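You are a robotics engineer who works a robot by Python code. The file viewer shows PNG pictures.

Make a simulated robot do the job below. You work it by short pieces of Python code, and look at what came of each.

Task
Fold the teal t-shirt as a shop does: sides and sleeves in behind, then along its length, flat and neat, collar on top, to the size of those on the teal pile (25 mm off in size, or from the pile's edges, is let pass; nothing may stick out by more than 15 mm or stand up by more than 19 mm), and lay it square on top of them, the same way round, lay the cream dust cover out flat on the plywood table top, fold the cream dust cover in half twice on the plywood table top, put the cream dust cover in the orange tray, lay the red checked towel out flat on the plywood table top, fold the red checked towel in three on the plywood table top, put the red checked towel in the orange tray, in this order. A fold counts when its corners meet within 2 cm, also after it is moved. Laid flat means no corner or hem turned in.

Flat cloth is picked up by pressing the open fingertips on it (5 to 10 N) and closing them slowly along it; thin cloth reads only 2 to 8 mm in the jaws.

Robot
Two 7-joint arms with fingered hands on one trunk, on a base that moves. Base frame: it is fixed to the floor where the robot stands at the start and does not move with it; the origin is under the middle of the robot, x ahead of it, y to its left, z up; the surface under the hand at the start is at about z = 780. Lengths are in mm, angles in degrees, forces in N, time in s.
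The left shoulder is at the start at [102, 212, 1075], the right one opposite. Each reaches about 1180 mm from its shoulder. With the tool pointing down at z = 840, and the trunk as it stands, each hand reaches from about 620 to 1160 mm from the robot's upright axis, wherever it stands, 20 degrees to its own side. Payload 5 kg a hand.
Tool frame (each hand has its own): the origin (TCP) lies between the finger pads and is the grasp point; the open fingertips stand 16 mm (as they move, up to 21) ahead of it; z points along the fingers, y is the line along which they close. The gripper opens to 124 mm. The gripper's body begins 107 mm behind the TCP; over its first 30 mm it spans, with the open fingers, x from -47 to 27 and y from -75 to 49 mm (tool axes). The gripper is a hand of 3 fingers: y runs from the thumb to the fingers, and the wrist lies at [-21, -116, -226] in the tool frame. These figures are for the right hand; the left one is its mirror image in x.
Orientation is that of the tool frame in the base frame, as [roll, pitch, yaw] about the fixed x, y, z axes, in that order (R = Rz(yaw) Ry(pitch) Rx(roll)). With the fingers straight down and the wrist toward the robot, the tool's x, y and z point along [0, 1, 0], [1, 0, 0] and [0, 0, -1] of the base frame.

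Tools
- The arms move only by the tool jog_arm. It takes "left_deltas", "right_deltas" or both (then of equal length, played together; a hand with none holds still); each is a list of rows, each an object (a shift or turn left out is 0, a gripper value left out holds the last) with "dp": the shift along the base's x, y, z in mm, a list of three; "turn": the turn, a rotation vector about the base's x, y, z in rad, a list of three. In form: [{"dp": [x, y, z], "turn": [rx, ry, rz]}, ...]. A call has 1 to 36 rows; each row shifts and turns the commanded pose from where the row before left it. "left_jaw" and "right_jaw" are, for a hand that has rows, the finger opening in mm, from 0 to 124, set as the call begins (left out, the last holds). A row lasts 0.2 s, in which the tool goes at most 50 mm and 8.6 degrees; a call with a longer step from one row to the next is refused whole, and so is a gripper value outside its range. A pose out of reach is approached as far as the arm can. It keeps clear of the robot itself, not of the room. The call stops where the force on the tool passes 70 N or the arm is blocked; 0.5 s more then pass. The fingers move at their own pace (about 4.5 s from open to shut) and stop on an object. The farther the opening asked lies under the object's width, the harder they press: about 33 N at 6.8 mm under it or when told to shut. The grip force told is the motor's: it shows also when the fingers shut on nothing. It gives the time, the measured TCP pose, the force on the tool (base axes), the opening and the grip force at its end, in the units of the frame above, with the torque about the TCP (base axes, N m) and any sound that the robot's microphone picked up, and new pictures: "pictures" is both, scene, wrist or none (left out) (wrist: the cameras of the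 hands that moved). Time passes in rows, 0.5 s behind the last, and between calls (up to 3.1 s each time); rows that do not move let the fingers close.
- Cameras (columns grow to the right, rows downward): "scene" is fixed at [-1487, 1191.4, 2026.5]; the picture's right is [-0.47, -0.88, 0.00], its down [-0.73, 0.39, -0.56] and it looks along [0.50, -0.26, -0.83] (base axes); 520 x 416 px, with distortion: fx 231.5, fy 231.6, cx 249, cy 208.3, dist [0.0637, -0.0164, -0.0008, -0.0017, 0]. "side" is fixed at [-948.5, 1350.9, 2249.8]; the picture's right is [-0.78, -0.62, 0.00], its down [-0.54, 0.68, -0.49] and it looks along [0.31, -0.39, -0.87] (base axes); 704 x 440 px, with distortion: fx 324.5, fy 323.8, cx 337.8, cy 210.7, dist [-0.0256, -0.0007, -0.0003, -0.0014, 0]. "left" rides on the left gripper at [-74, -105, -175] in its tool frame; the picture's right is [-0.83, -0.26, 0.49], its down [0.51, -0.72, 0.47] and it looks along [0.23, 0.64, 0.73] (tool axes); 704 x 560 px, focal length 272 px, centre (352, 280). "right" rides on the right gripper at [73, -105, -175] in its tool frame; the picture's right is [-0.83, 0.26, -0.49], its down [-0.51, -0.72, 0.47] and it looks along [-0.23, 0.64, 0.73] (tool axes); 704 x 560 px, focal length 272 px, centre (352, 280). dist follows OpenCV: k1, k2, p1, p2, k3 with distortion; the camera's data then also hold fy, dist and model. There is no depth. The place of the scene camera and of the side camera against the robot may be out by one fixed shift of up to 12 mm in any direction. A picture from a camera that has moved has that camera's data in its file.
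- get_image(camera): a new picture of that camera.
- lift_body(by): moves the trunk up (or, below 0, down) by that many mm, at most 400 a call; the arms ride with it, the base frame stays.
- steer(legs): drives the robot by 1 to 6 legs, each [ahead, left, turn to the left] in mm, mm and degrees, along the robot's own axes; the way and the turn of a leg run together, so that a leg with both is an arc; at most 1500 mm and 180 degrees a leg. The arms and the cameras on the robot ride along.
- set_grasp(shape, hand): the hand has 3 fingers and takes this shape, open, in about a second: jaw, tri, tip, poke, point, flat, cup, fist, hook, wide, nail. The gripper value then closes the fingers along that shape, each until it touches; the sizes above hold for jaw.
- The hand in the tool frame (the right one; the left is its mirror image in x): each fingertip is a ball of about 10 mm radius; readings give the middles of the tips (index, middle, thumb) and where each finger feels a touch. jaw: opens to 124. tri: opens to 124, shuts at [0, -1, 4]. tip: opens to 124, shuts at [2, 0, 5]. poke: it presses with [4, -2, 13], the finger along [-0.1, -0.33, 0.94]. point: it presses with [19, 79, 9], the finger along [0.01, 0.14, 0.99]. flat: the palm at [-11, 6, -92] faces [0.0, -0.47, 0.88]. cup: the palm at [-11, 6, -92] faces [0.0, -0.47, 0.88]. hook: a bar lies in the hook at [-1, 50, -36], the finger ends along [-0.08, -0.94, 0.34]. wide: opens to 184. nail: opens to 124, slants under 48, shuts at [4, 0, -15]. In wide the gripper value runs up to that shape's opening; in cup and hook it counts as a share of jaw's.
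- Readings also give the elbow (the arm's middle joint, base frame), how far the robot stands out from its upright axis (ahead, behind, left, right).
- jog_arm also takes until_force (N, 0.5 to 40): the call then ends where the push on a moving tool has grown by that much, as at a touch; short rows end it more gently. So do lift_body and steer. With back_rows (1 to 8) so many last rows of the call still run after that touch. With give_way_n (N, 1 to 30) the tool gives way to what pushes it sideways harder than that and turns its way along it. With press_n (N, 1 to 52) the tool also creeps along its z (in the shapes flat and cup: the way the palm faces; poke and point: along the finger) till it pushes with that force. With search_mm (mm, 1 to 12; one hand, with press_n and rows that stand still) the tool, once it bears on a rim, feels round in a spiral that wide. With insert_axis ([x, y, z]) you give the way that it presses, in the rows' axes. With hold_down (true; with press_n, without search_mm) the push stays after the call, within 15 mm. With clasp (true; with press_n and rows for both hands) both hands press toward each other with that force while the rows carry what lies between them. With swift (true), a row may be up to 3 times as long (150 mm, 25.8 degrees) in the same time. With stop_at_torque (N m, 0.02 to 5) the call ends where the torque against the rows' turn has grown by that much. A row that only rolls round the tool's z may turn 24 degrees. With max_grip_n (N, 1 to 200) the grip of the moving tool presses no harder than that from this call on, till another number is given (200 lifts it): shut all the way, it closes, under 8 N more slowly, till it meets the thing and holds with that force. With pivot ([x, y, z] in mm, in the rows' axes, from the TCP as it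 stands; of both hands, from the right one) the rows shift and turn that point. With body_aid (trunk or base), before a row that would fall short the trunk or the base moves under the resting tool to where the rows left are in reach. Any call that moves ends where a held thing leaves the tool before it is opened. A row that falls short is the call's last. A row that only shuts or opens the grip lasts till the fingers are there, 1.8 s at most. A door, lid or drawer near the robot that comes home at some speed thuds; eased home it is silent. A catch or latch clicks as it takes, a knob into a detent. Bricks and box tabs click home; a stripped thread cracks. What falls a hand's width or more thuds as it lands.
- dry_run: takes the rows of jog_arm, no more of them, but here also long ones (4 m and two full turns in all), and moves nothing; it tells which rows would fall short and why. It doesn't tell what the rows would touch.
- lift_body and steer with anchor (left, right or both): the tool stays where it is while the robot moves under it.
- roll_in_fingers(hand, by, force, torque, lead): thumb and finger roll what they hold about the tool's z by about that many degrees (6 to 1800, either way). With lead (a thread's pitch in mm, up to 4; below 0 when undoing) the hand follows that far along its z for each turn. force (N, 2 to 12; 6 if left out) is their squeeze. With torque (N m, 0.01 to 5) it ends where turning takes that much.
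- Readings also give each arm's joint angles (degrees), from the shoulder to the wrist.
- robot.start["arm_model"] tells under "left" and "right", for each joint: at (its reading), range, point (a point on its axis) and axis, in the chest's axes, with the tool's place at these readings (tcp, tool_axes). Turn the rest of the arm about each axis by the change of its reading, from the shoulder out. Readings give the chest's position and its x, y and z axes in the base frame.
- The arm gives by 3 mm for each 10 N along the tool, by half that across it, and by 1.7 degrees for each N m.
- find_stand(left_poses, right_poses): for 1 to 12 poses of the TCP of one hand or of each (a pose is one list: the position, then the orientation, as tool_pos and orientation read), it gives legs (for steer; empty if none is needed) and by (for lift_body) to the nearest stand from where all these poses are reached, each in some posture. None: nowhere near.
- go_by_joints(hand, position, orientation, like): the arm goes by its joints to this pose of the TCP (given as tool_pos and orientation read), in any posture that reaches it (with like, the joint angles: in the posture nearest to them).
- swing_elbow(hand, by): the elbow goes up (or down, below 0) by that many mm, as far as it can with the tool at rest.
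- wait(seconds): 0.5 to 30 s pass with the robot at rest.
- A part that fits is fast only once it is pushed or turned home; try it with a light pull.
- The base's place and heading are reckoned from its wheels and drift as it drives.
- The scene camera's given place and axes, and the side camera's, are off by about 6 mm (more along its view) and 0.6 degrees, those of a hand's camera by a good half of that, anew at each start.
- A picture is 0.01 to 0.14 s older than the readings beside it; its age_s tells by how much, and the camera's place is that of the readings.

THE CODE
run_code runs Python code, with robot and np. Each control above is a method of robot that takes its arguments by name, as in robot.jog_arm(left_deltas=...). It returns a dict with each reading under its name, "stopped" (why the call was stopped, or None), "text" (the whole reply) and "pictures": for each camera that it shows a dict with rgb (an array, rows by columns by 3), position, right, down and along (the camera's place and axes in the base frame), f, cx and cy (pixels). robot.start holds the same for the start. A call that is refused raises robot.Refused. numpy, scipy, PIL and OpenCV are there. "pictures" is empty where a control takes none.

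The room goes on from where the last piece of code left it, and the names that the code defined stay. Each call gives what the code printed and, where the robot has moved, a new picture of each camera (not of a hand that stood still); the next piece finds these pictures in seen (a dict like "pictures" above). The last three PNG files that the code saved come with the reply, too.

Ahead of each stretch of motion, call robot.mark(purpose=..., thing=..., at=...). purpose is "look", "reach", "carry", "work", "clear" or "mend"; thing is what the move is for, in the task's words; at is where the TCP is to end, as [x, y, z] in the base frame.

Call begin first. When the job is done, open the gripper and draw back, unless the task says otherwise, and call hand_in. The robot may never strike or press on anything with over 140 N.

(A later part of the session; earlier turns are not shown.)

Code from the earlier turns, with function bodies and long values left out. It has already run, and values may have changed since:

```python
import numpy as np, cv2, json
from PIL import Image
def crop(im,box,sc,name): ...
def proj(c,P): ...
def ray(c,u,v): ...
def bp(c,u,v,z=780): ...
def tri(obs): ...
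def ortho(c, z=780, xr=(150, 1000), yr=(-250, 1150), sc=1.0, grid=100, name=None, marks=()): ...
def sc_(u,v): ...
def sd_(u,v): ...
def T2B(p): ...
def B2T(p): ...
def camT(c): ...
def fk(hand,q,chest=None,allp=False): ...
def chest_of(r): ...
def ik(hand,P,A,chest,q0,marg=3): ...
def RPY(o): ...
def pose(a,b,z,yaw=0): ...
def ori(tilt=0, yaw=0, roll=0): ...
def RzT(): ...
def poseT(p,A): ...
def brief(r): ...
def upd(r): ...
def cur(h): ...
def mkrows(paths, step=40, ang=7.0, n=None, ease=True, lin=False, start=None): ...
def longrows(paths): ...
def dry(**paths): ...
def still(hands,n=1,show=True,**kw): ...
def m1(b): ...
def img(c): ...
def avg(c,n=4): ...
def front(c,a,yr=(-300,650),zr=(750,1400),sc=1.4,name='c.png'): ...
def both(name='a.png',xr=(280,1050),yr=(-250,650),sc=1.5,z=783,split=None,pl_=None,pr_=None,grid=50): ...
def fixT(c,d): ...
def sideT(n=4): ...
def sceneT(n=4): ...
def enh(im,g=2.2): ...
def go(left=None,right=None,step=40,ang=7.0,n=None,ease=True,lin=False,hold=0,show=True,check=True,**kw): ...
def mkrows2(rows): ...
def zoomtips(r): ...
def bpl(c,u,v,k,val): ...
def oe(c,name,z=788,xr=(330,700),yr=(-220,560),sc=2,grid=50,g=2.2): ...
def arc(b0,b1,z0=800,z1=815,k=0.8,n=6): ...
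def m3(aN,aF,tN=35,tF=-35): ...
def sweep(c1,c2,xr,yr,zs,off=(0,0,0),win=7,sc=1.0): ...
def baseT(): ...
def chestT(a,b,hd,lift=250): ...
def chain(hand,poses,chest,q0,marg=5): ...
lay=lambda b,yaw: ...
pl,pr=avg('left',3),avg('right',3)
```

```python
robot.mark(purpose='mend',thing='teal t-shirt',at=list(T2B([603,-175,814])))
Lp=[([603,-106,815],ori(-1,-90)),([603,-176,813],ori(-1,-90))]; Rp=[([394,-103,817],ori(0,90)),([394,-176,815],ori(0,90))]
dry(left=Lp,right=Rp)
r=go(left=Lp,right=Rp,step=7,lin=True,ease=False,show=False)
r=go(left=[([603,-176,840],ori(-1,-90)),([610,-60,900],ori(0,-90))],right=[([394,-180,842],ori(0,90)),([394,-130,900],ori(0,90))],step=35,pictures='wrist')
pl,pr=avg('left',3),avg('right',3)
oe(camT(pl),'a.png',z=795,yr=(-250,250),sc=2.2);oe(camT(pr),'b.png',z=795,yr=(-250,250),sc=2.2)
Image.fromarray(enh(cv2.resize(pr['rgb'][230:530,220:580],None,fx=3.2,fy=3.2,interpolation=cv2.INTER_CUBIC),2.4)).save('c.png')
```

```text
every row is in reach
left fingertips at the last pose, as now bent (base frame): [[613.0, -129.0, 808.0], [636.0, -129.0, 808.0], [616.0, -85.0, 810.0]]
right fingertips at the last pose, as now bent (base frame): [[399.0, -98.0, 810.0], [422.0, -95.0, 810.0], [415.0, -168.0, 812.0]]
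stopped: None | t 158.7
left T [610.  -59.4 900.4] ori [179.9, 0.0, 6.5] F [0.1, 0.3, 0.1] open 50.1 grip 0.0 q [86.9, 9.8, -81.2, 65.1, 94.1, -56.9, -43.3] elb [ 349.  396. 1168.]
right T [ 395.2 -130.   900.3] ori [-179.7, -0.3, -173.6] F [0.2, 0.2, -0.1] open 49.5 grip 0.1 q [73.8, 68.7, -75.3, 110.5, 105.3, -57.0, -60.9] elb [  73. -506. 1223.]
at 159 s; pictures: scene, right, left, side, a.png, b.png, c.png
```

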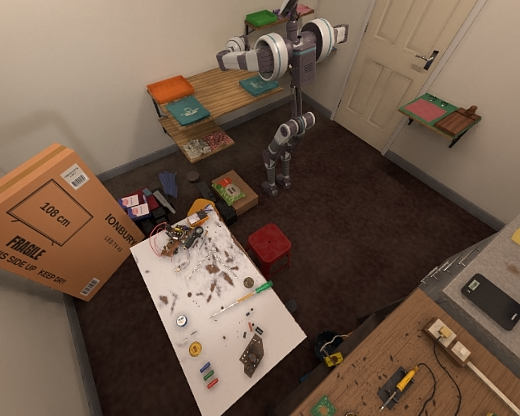

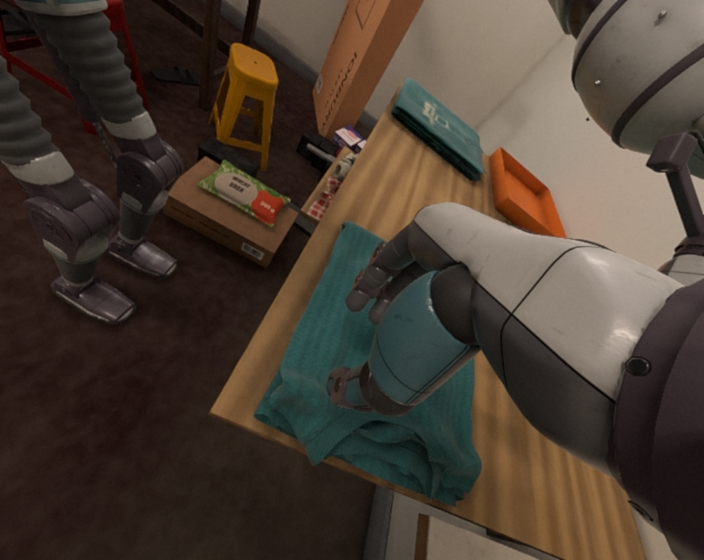

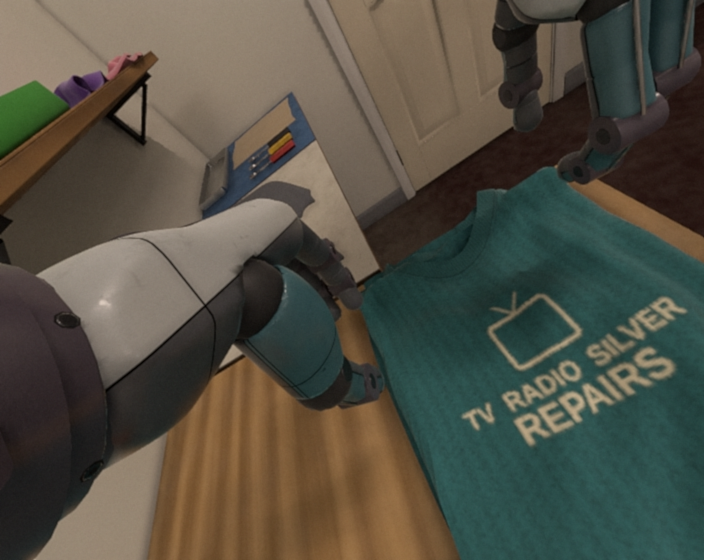

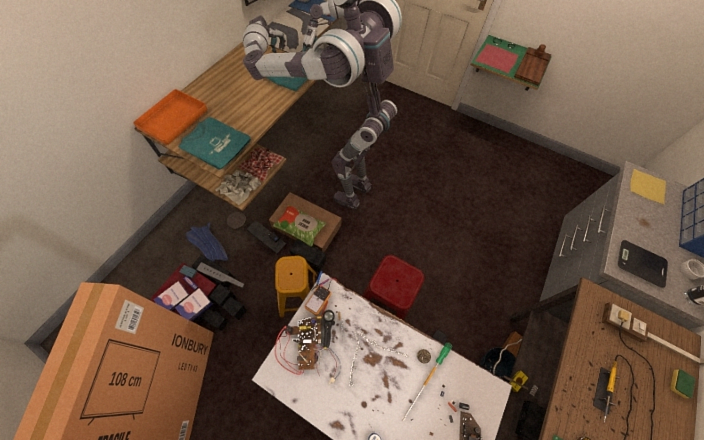

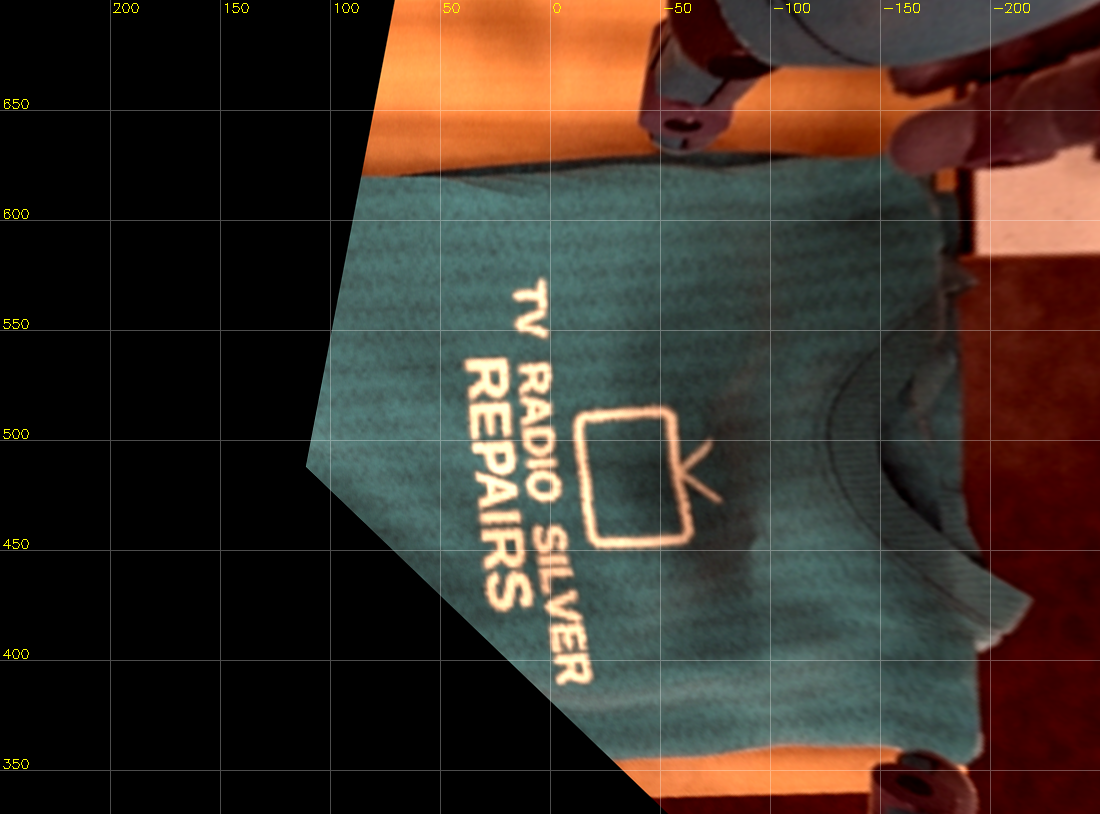

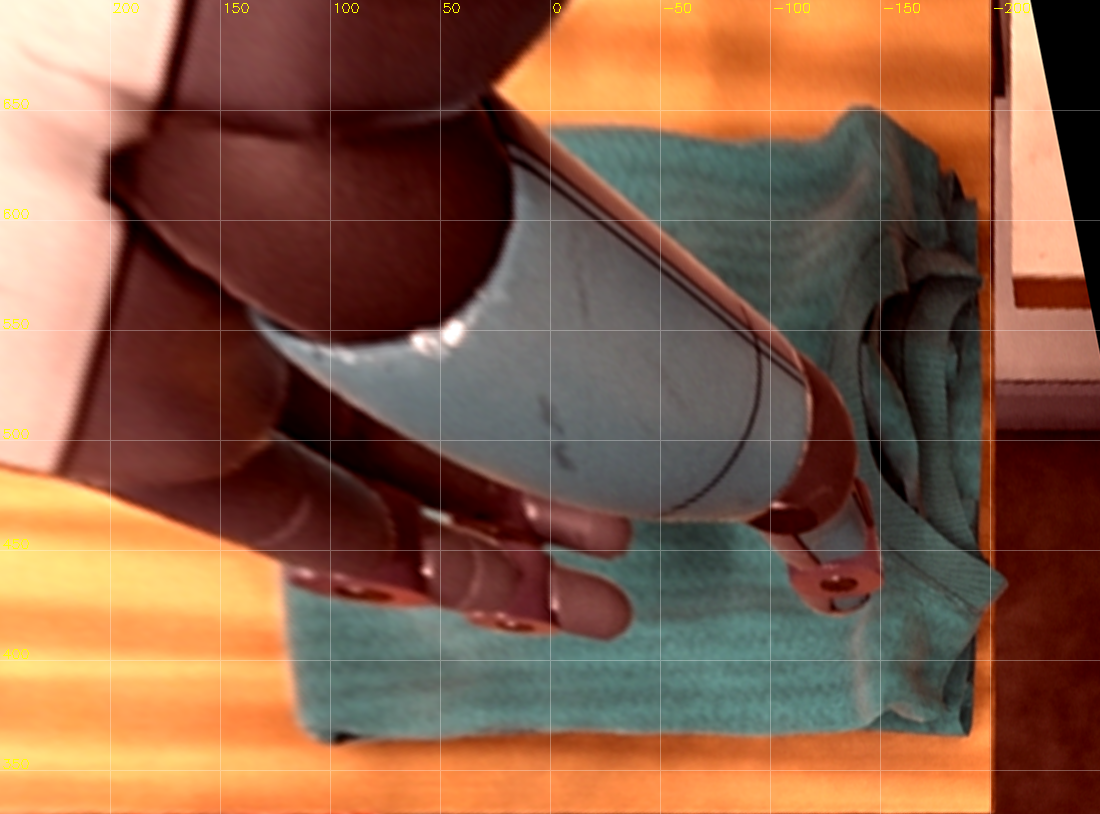

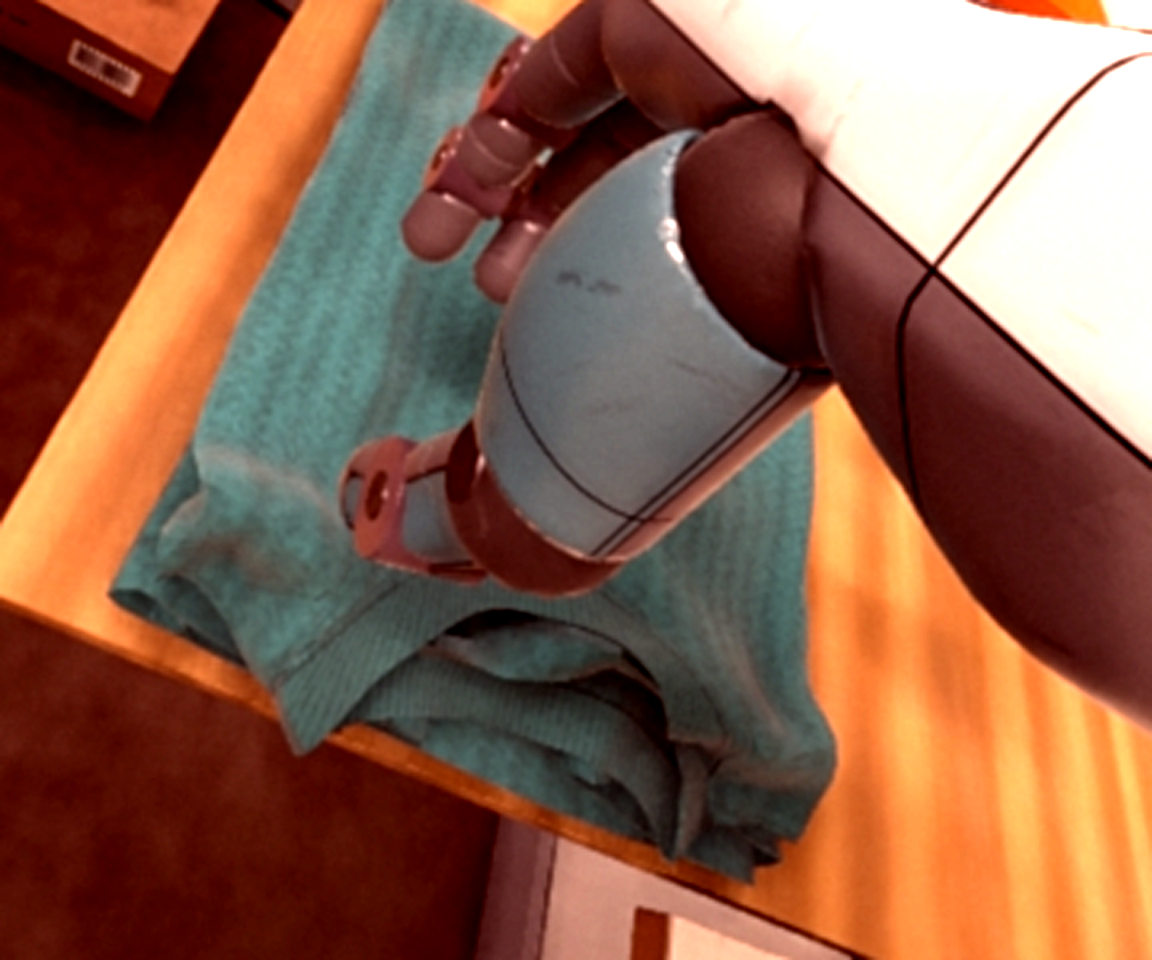

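```python
robot.mark(purpose='mend',thing='teal t-shirt',at=list(T2B([598,-235,809])))
r=go(left=[([530,0,880],ori(0,-30)),([497,15,845],ori(0,0)),([497,15,816],ori(0,0))],right=[([540,-185,885],ori(0,90)),([597,-192,855],ori(0,90)),([597,-192,838],ori(0,90))],step=35,ang=8,left_jaw=120,hold=2)
r=still(['left'],7,press_n=4,pictures='wrist')
pr=avg('right',3)
Image.fromarray(enh(cv2.resize(pr['rgb'][200:560,150:480],None,fx=3.2,fy=3.2,interpolation=cv2.INTER_CUBIC),2.4)).save('c.png')
oe(camT(pr),'b.png',z=798,yr=(-250,50),sc=3)
```

```text
stopped: None | t 162.4
left T [497.7  15.1 814.9] ori [-179.9, 0.1, 96.2] F [0.2, 0.1, 0.5] open 116.7 grip 0.1 q [73.7, 18.6, -86.5, 100.5, 20.7, -83.5, 84.1] elb [ 287.  468. 1072.]
right T [ 596.  -192.6  837.3] ori [-180.0, 0.0, -173.6] F [0.1, 0.1, -0.2] open 49.5 grip 0.1 q [77.8, 48.7, -73.4, 68.2, 112.1, -69.0, -83.1] elb [ 199. -409. 1169.]
stopped: None | t 164.2
left T [497.7  15.4 808.7] ori [-179.9, 0.1, 96.2] F [0.2, 0.3, 1.7] open 117.0 grip 0.0 q [73.3, 18.5, -86.6, 100.0, 20.2, -83.1, 84.2] elb [ 286.  469. 1069.]
right T [ 596.1 -192.5  837.4] ori [-180.0, 0.0, -173.6] F [0.2, 0.1, -0.2] open 49.5 grip 0.0 q [77.8, 48.7, -73.4, 68.2, 112.1, -69.0, -83.1] elb [ 199. -409. 1169.]
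at 165 s; pictures: scene, right, left, side, c.png, b.png
```

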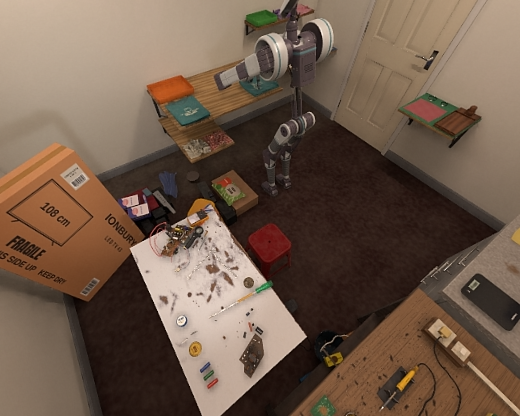

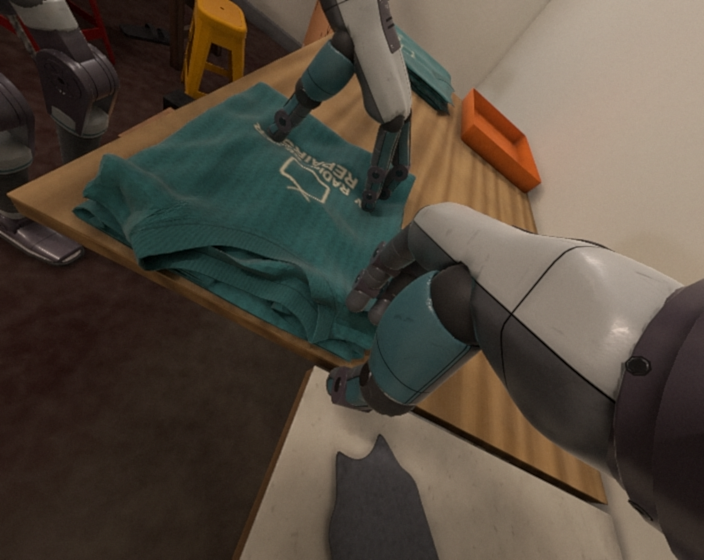

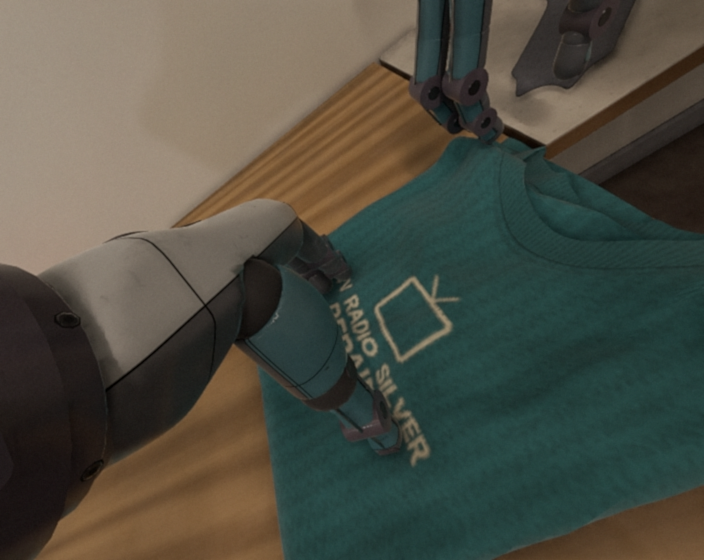

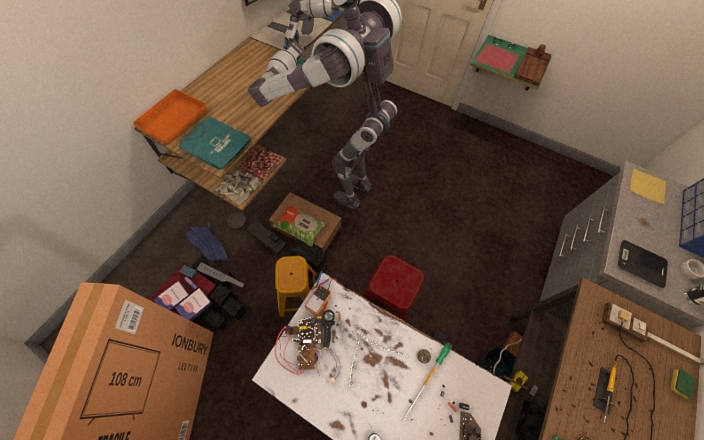

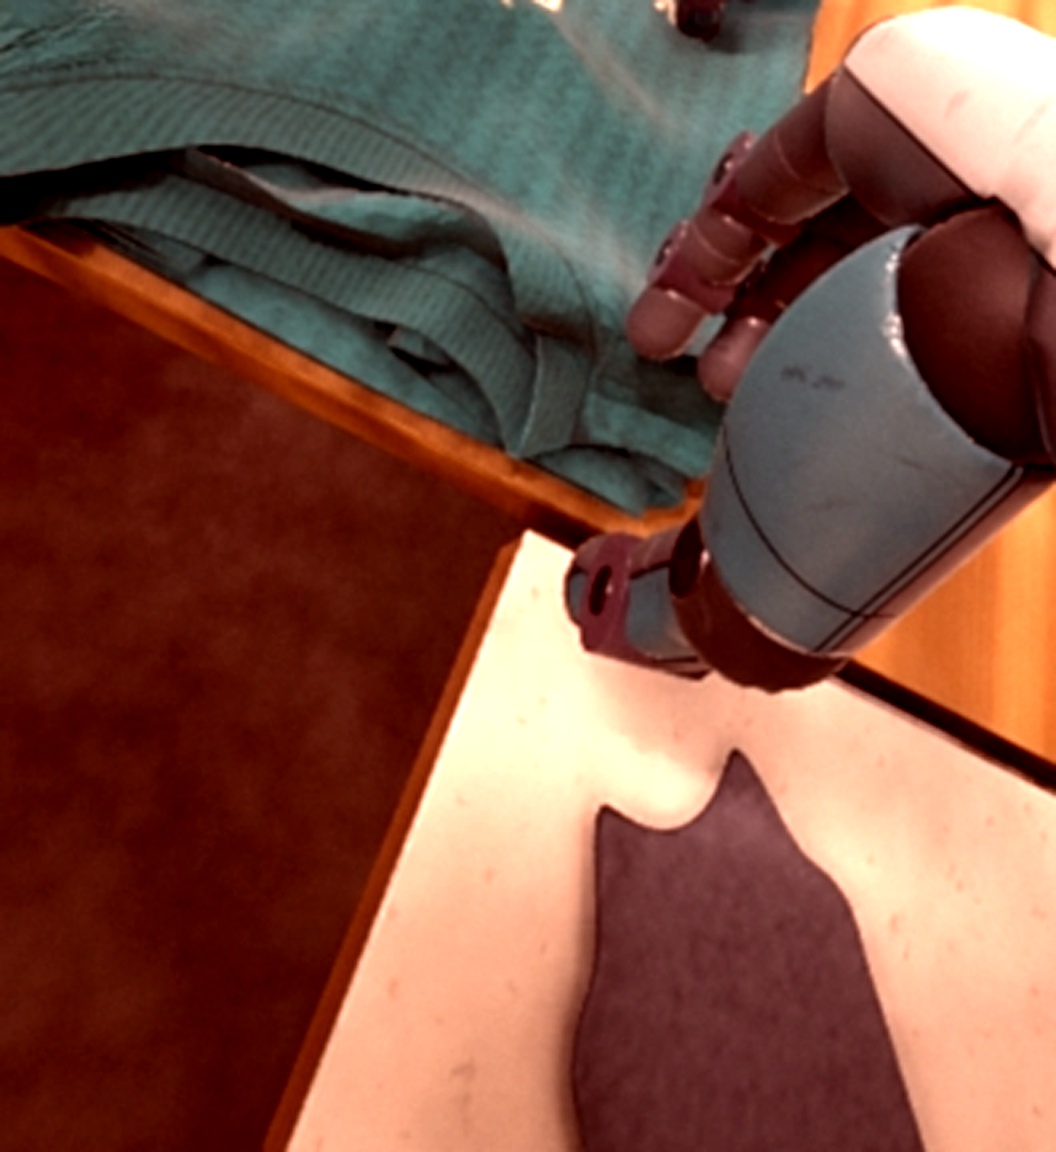

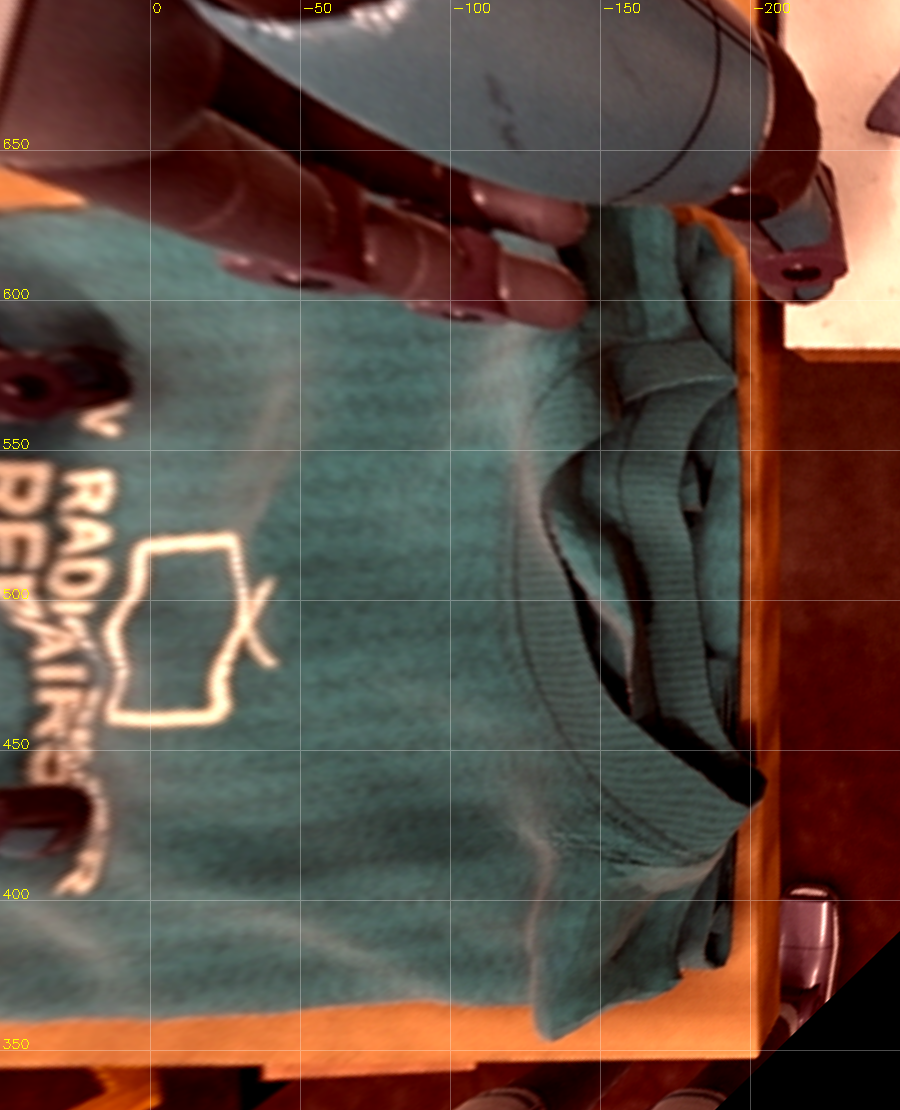

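```python
Lh=[([497.7,15.4,805.5],ori(0,0))]
r=go(left=Lh,right=[([597,-202,808],ori(0,90))],step=8,hold=2)
r=go(right=[([598,-232,807],ori(0,90))],step=5,ease=False,hold=1,pictures='wrist')
pr=avg('right',3);pl=avg('left',3)
Image.fromarray(enh(cv2.resize(pr['rgb'][140:480,100:480],None,fx=3.2,fy=3.2,interpolation=cv2.INTER_CUBIC),2.4)).save('c.png')
Image.fromarray(enh(cv2.resize(pl['rgb'][60:360,400:704],None,fx=3.2,fy=3.2,interpolation=cv2.INTER_CUBIC),2.4)).save('b.png')
```

```text
stopped: None | t 166.5
left T [497.5  15.3 806.4] ori [-180.0, 0.1, 96.2] F [0.0, 0.1, 2.9] open 110.7 grip 0.1 q [73.1, 18.5, -86.7, 99.9, 19.9, -82.9, 84.2] elb [ 285.  468. 1068.]
right T [ 596.9 -201.4  808.7] ori [180.0, 0.0, -173.7] F [0.2, -0.1, 0.7] open 49.8 grip 0.2 q [75.9, 47.3, -72.7, 64.6, 112.1, -68.8, -86.2] elb [ 201. -401. 1155.]
stopped: None | t 169.1
left T [497.5  15.3 806.6] ori [179.7, 0.1, 96.4] F [0.2, 0.2, 3.3] open 107.7 grip 0.0 q [73.0, 18.5, -86.7, 100.0, 19.5, -83.1, 84.5] elb [ 285.  468. 1068.]
right T [ 597.8 -232.3  807. ] ori [180.0, 0.0, -173.7] F [0.0, 0.1, -0.1] open 49.8 grip 0.1 q [75.5, 47.8, -71.4, 61.6, 112.7, -70.9, -89.5] elb [ 198. -405. 1155.]
at 171 s; pictures: scene, right, left, side, c.png, b.png
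```

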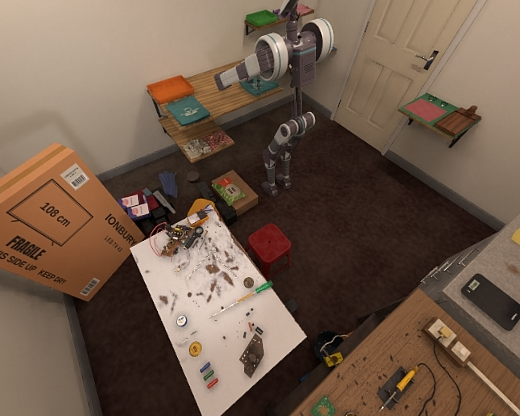

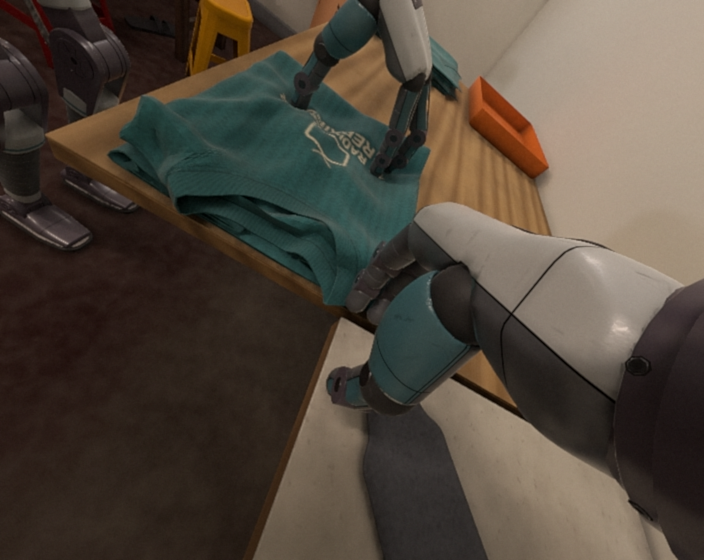

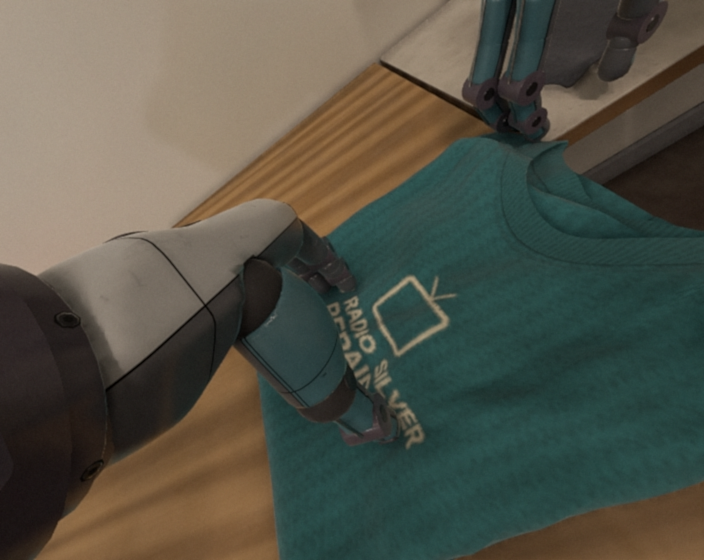

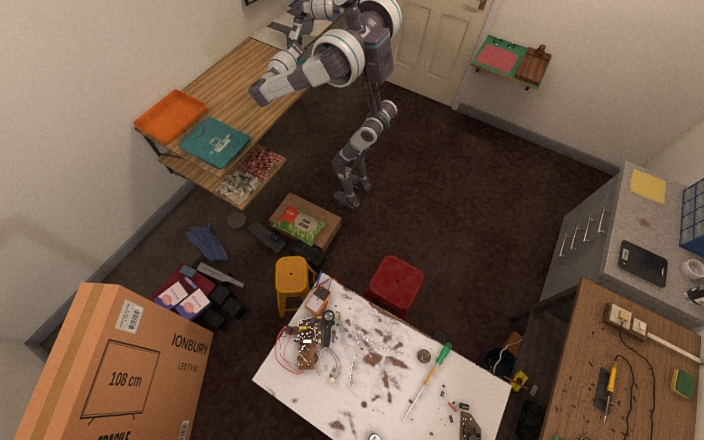

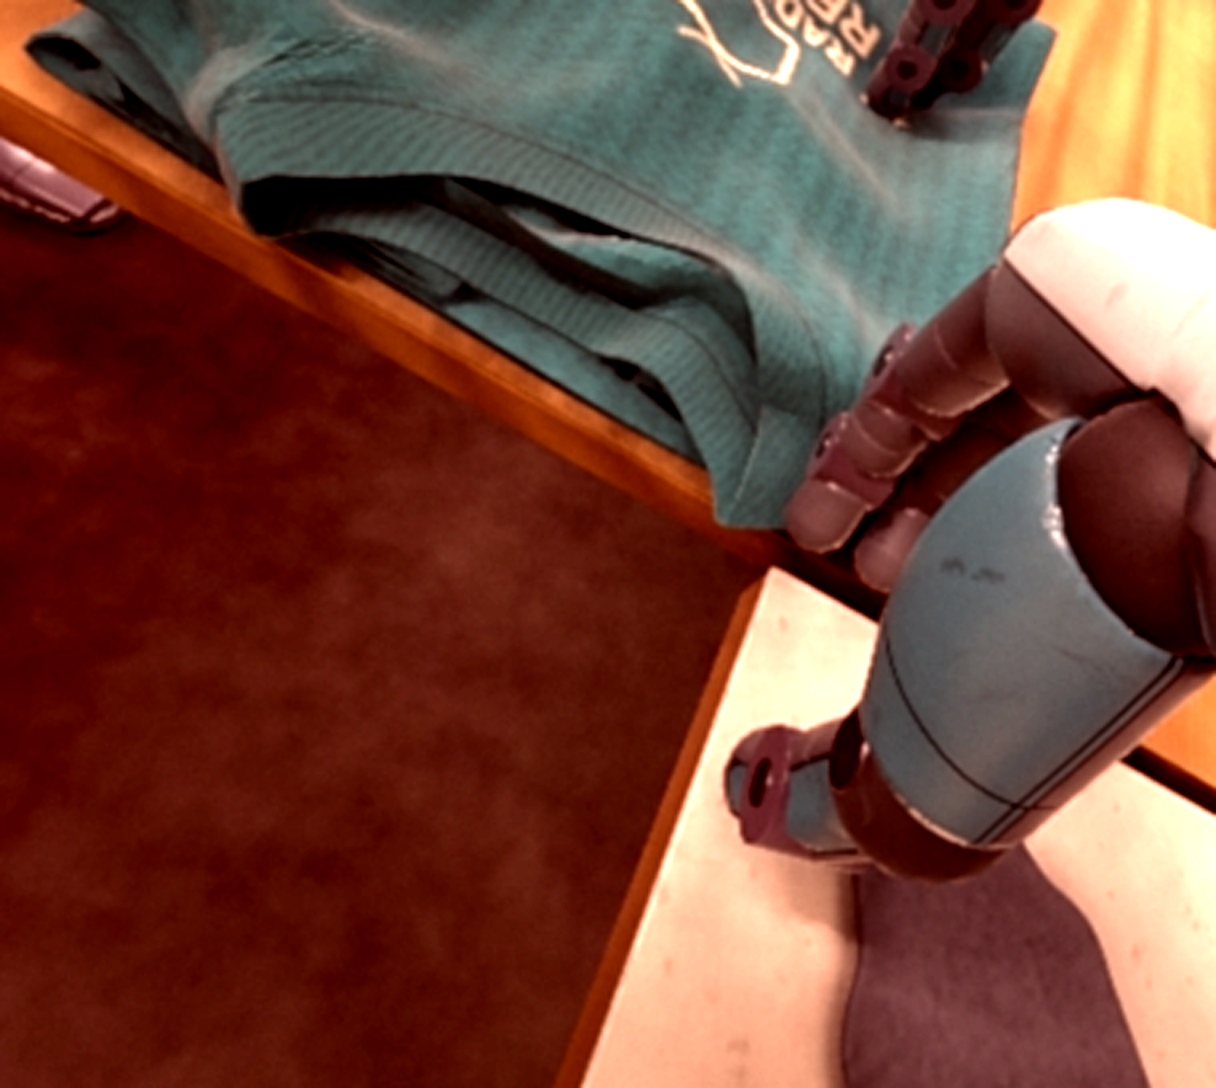

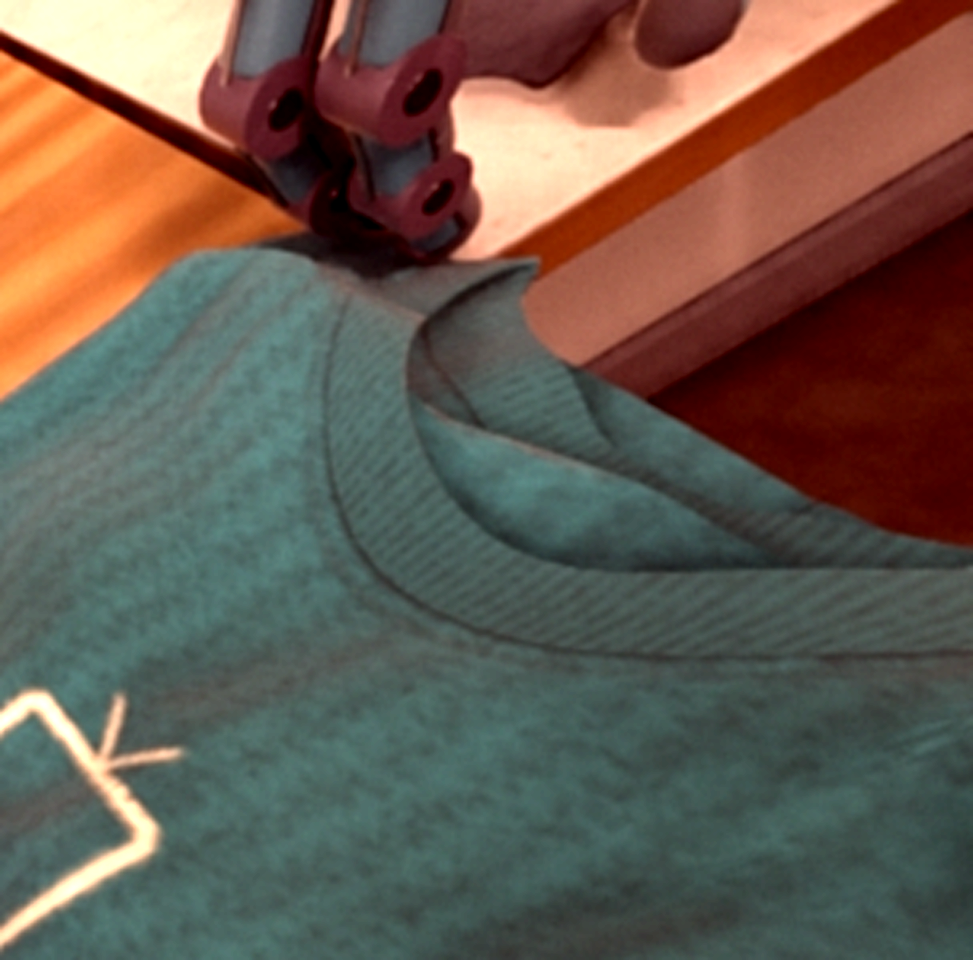

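```python
robot.mark(purpose='mend',thing='teal t-shirt',at=list(T2B([388,-232,807])))
r=go(right=[([590,-240,835],ori(0,90)),([420,-235,845],ori(0,90)),([389,-199,842],ori(0,90))],step=35,show=False)
r=go(right=[([389,-199,807],ori(0,90))],step=10,hold=1)
r=go(right=[([388,-232,806],ori(0,90))],step=5,ease=False,hold=1,show=False)
r=go(right=[([400,-240,835],ori(0,90)),([470,-230,850],ori(8,90))],step=30,pictures='wrist')
pr=avg('right',3);pl=avg('left',3)
Image.fromarray(enh(cv2.resize(pr['rgb'][120:480,150:560],None,fx=3.2,fy=3.2,interpolation=cv2.INTER_CUBIC),2.4)).save('c.png')
oe(camT(pl),'a.png',z=800,yr=(-250,150),sc=2.4)
```

```text
stopped: None | t 177.1
left T [497.   15.4 806.4] ori [179.7, 0.0, 96.3] F [0.3, 1.1, 3.3] open 106.5 grip 0.1 q [73.0, 18.5, -86.8, 99.9, 19.5, -83.0, 84.4] elb [ 284.  468. 1068.]
right T [ 388.7 -198.9  807.5] ori [179.9, -0.3, -173.8] F [0.2, -0.3, 2.5] open 51.3 grip 0.1 q [64.9, 69.5, -74.3, 101.1, 109.6, -54.0, -76.1] elb [  50. -509. 1201.]
stopped: None | t 181.7
left T [497.4  15.1 806.5] ori [179.7, 0.1, 96.4] F [0.3, 0.4, 3.0] open 106.2 grip 0.0 q [73.0, 18.5, -86.8, 100.0, 19.4, -83.0, 84.5] elb [ 284.  468. 1068.]
right T [ 470.4 -231.1  849.5] ori [172.3, -0.3, -173.6] F [0.1, 0.6, 0.2] open 51.0 grip 0.1 q [69.0, 64.9, -70.7, 86.3, 122.4, -64.0, -87.4] elb [  88. -491. 1193.]
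at 184 s; pictures: scene, right, side, c.png, a.png
```

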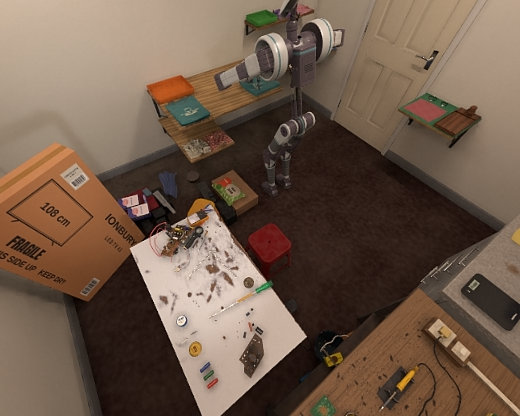

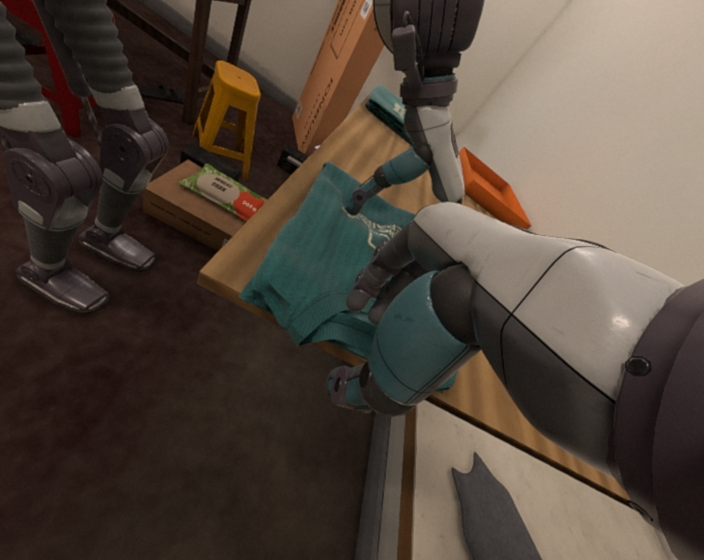

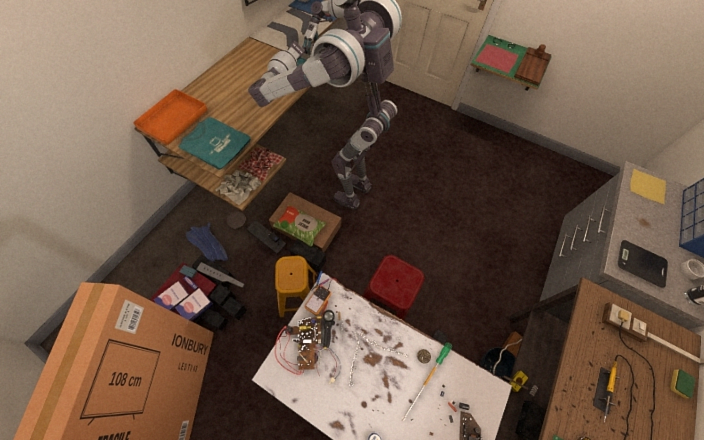

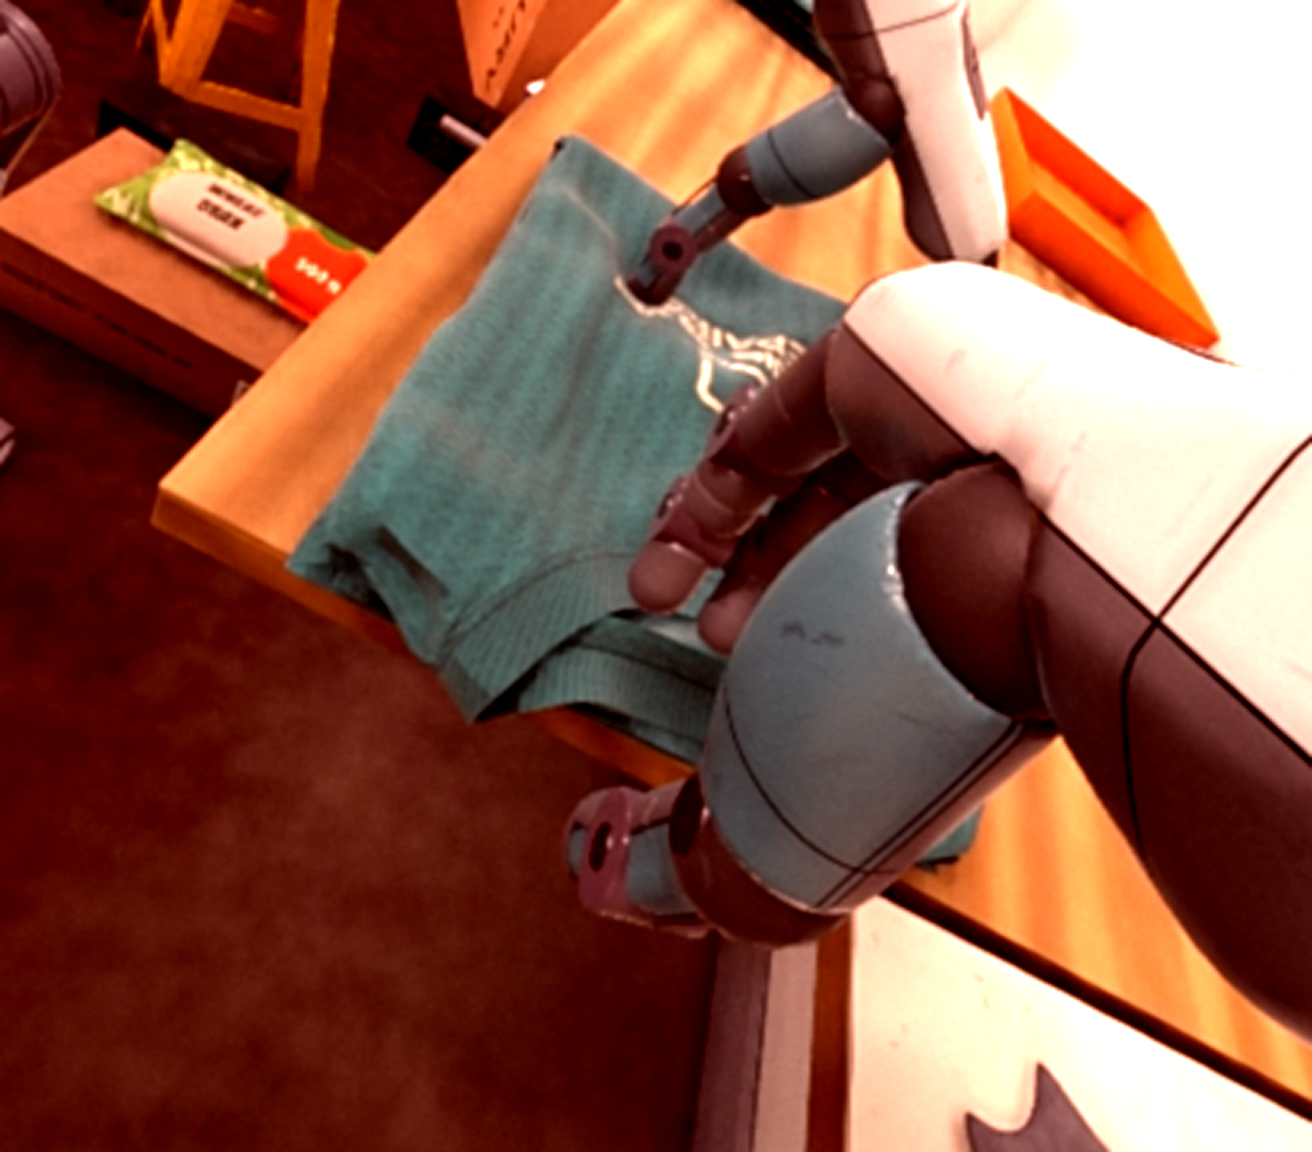

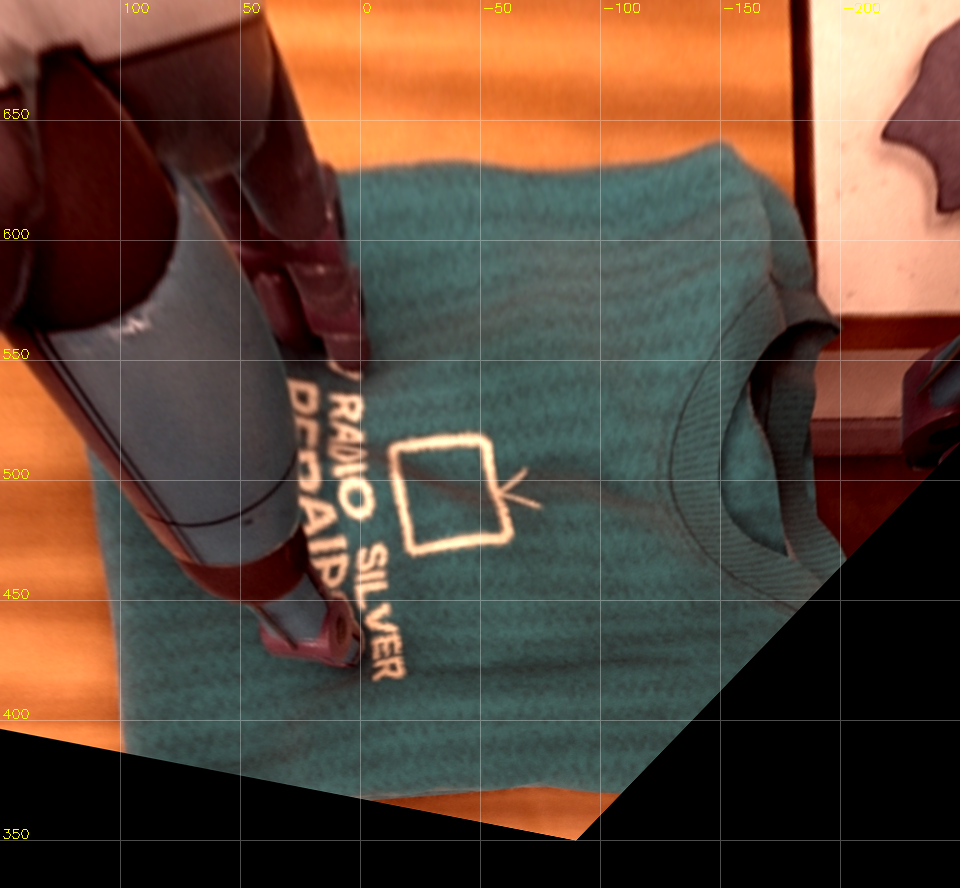

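```python
robot.mark(purpose='mend',thing='teal t-shirt',at=list(T2B([598,-230,805])))
r=go(right=[([570,-205,852],ori(0,90)),([598,-194,838],ori(0,90))],step=35,show=False)
r=go(right=[([598,-196,805],ori(0,90))],step=10,hold=1)
r=go(right=[([599,-230,804],ori(0,90))],step=5,ease=False,hold=1,show=True)
r=go(right=[([600,-238,835],ori(0,90))],step=30,pictures='wrist')
pr=avg('right',3);pl=avg('left',3)
Image.fromarray(enh(cv2.resize(pr['rgb'][100:420,60:480],None,fx=3.2,fy=3.2,interpolation=cv2.INTER_CUBIC),2.4)).save('c.png')
oe(camT(pl),'a.png',z=800,yr=(-250,150),sc=2.4)
```

```text
stopped: None | t 188.9
left T [497.5  15.2 806.1] ori [179.6, 0.1, 96.4] F [0.8, 0.4, 3.6] open 106.8 grip 0.0 q [72.8, 18.4, -86.9, 99.8, 19.4, -82.9, 84.5] elb [ 284.  468. 1068.]
right T [ 597.7 -195.5  804.9] ori [179.9, 0.3, -173.6] F [0.0, 0.1, 1.2] open 51.3 grip 0.2 q [75.7, 46.9, -73.1, 64.5, 112.2, -68.0, -86.4] elb [ 203. -399. 1155.]
stopped: None | t 191.5
left T [497.5  15.2 806.3] ori [179.6, 0.1, 96.3] F [0.5, -0.1, 2.9] open 106.5 grip 0.0 q [72.9, 18.5, -86.8, 99.9, 19.4, -83.0, 84.5] elb [ 284.  468. 1067.]
right T [ 599.2 -229.8  804.3] ori [-179.8, 0.0, -174.1] F [-0.4, 0.6, 0.3] open 51.0 grip 0.1 q [76.3, 47.7, -73.3, 61.4, 113.6, -69.8, -89.3] elb [ 200. -403. 1158.]
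stopped: None | t 193.0
left T [497.5  15.1 806.3] ori [179.6, 0.1, 96.3] F [0.4, 0.5, 3.7] open 107.4 grip 0.0 q [72.9, 18.5, -86.8, 100.0, 19.3, -83.0, 84.5] elb [ 284.  468. 1067.]
right T [ 599.4 -237.9  834.7] ori [179.9, -0.3, -173.5] F [0.2, 0.1, 0.0] open 49.8 grip 0.1 q [77.6, 49.1, -72.2, 62.9, 113.6, -72.4, -88.3] elb [ 197. -412. 1170.]
at 195 s; pictures: scene, right, side, c.png, a.png
```

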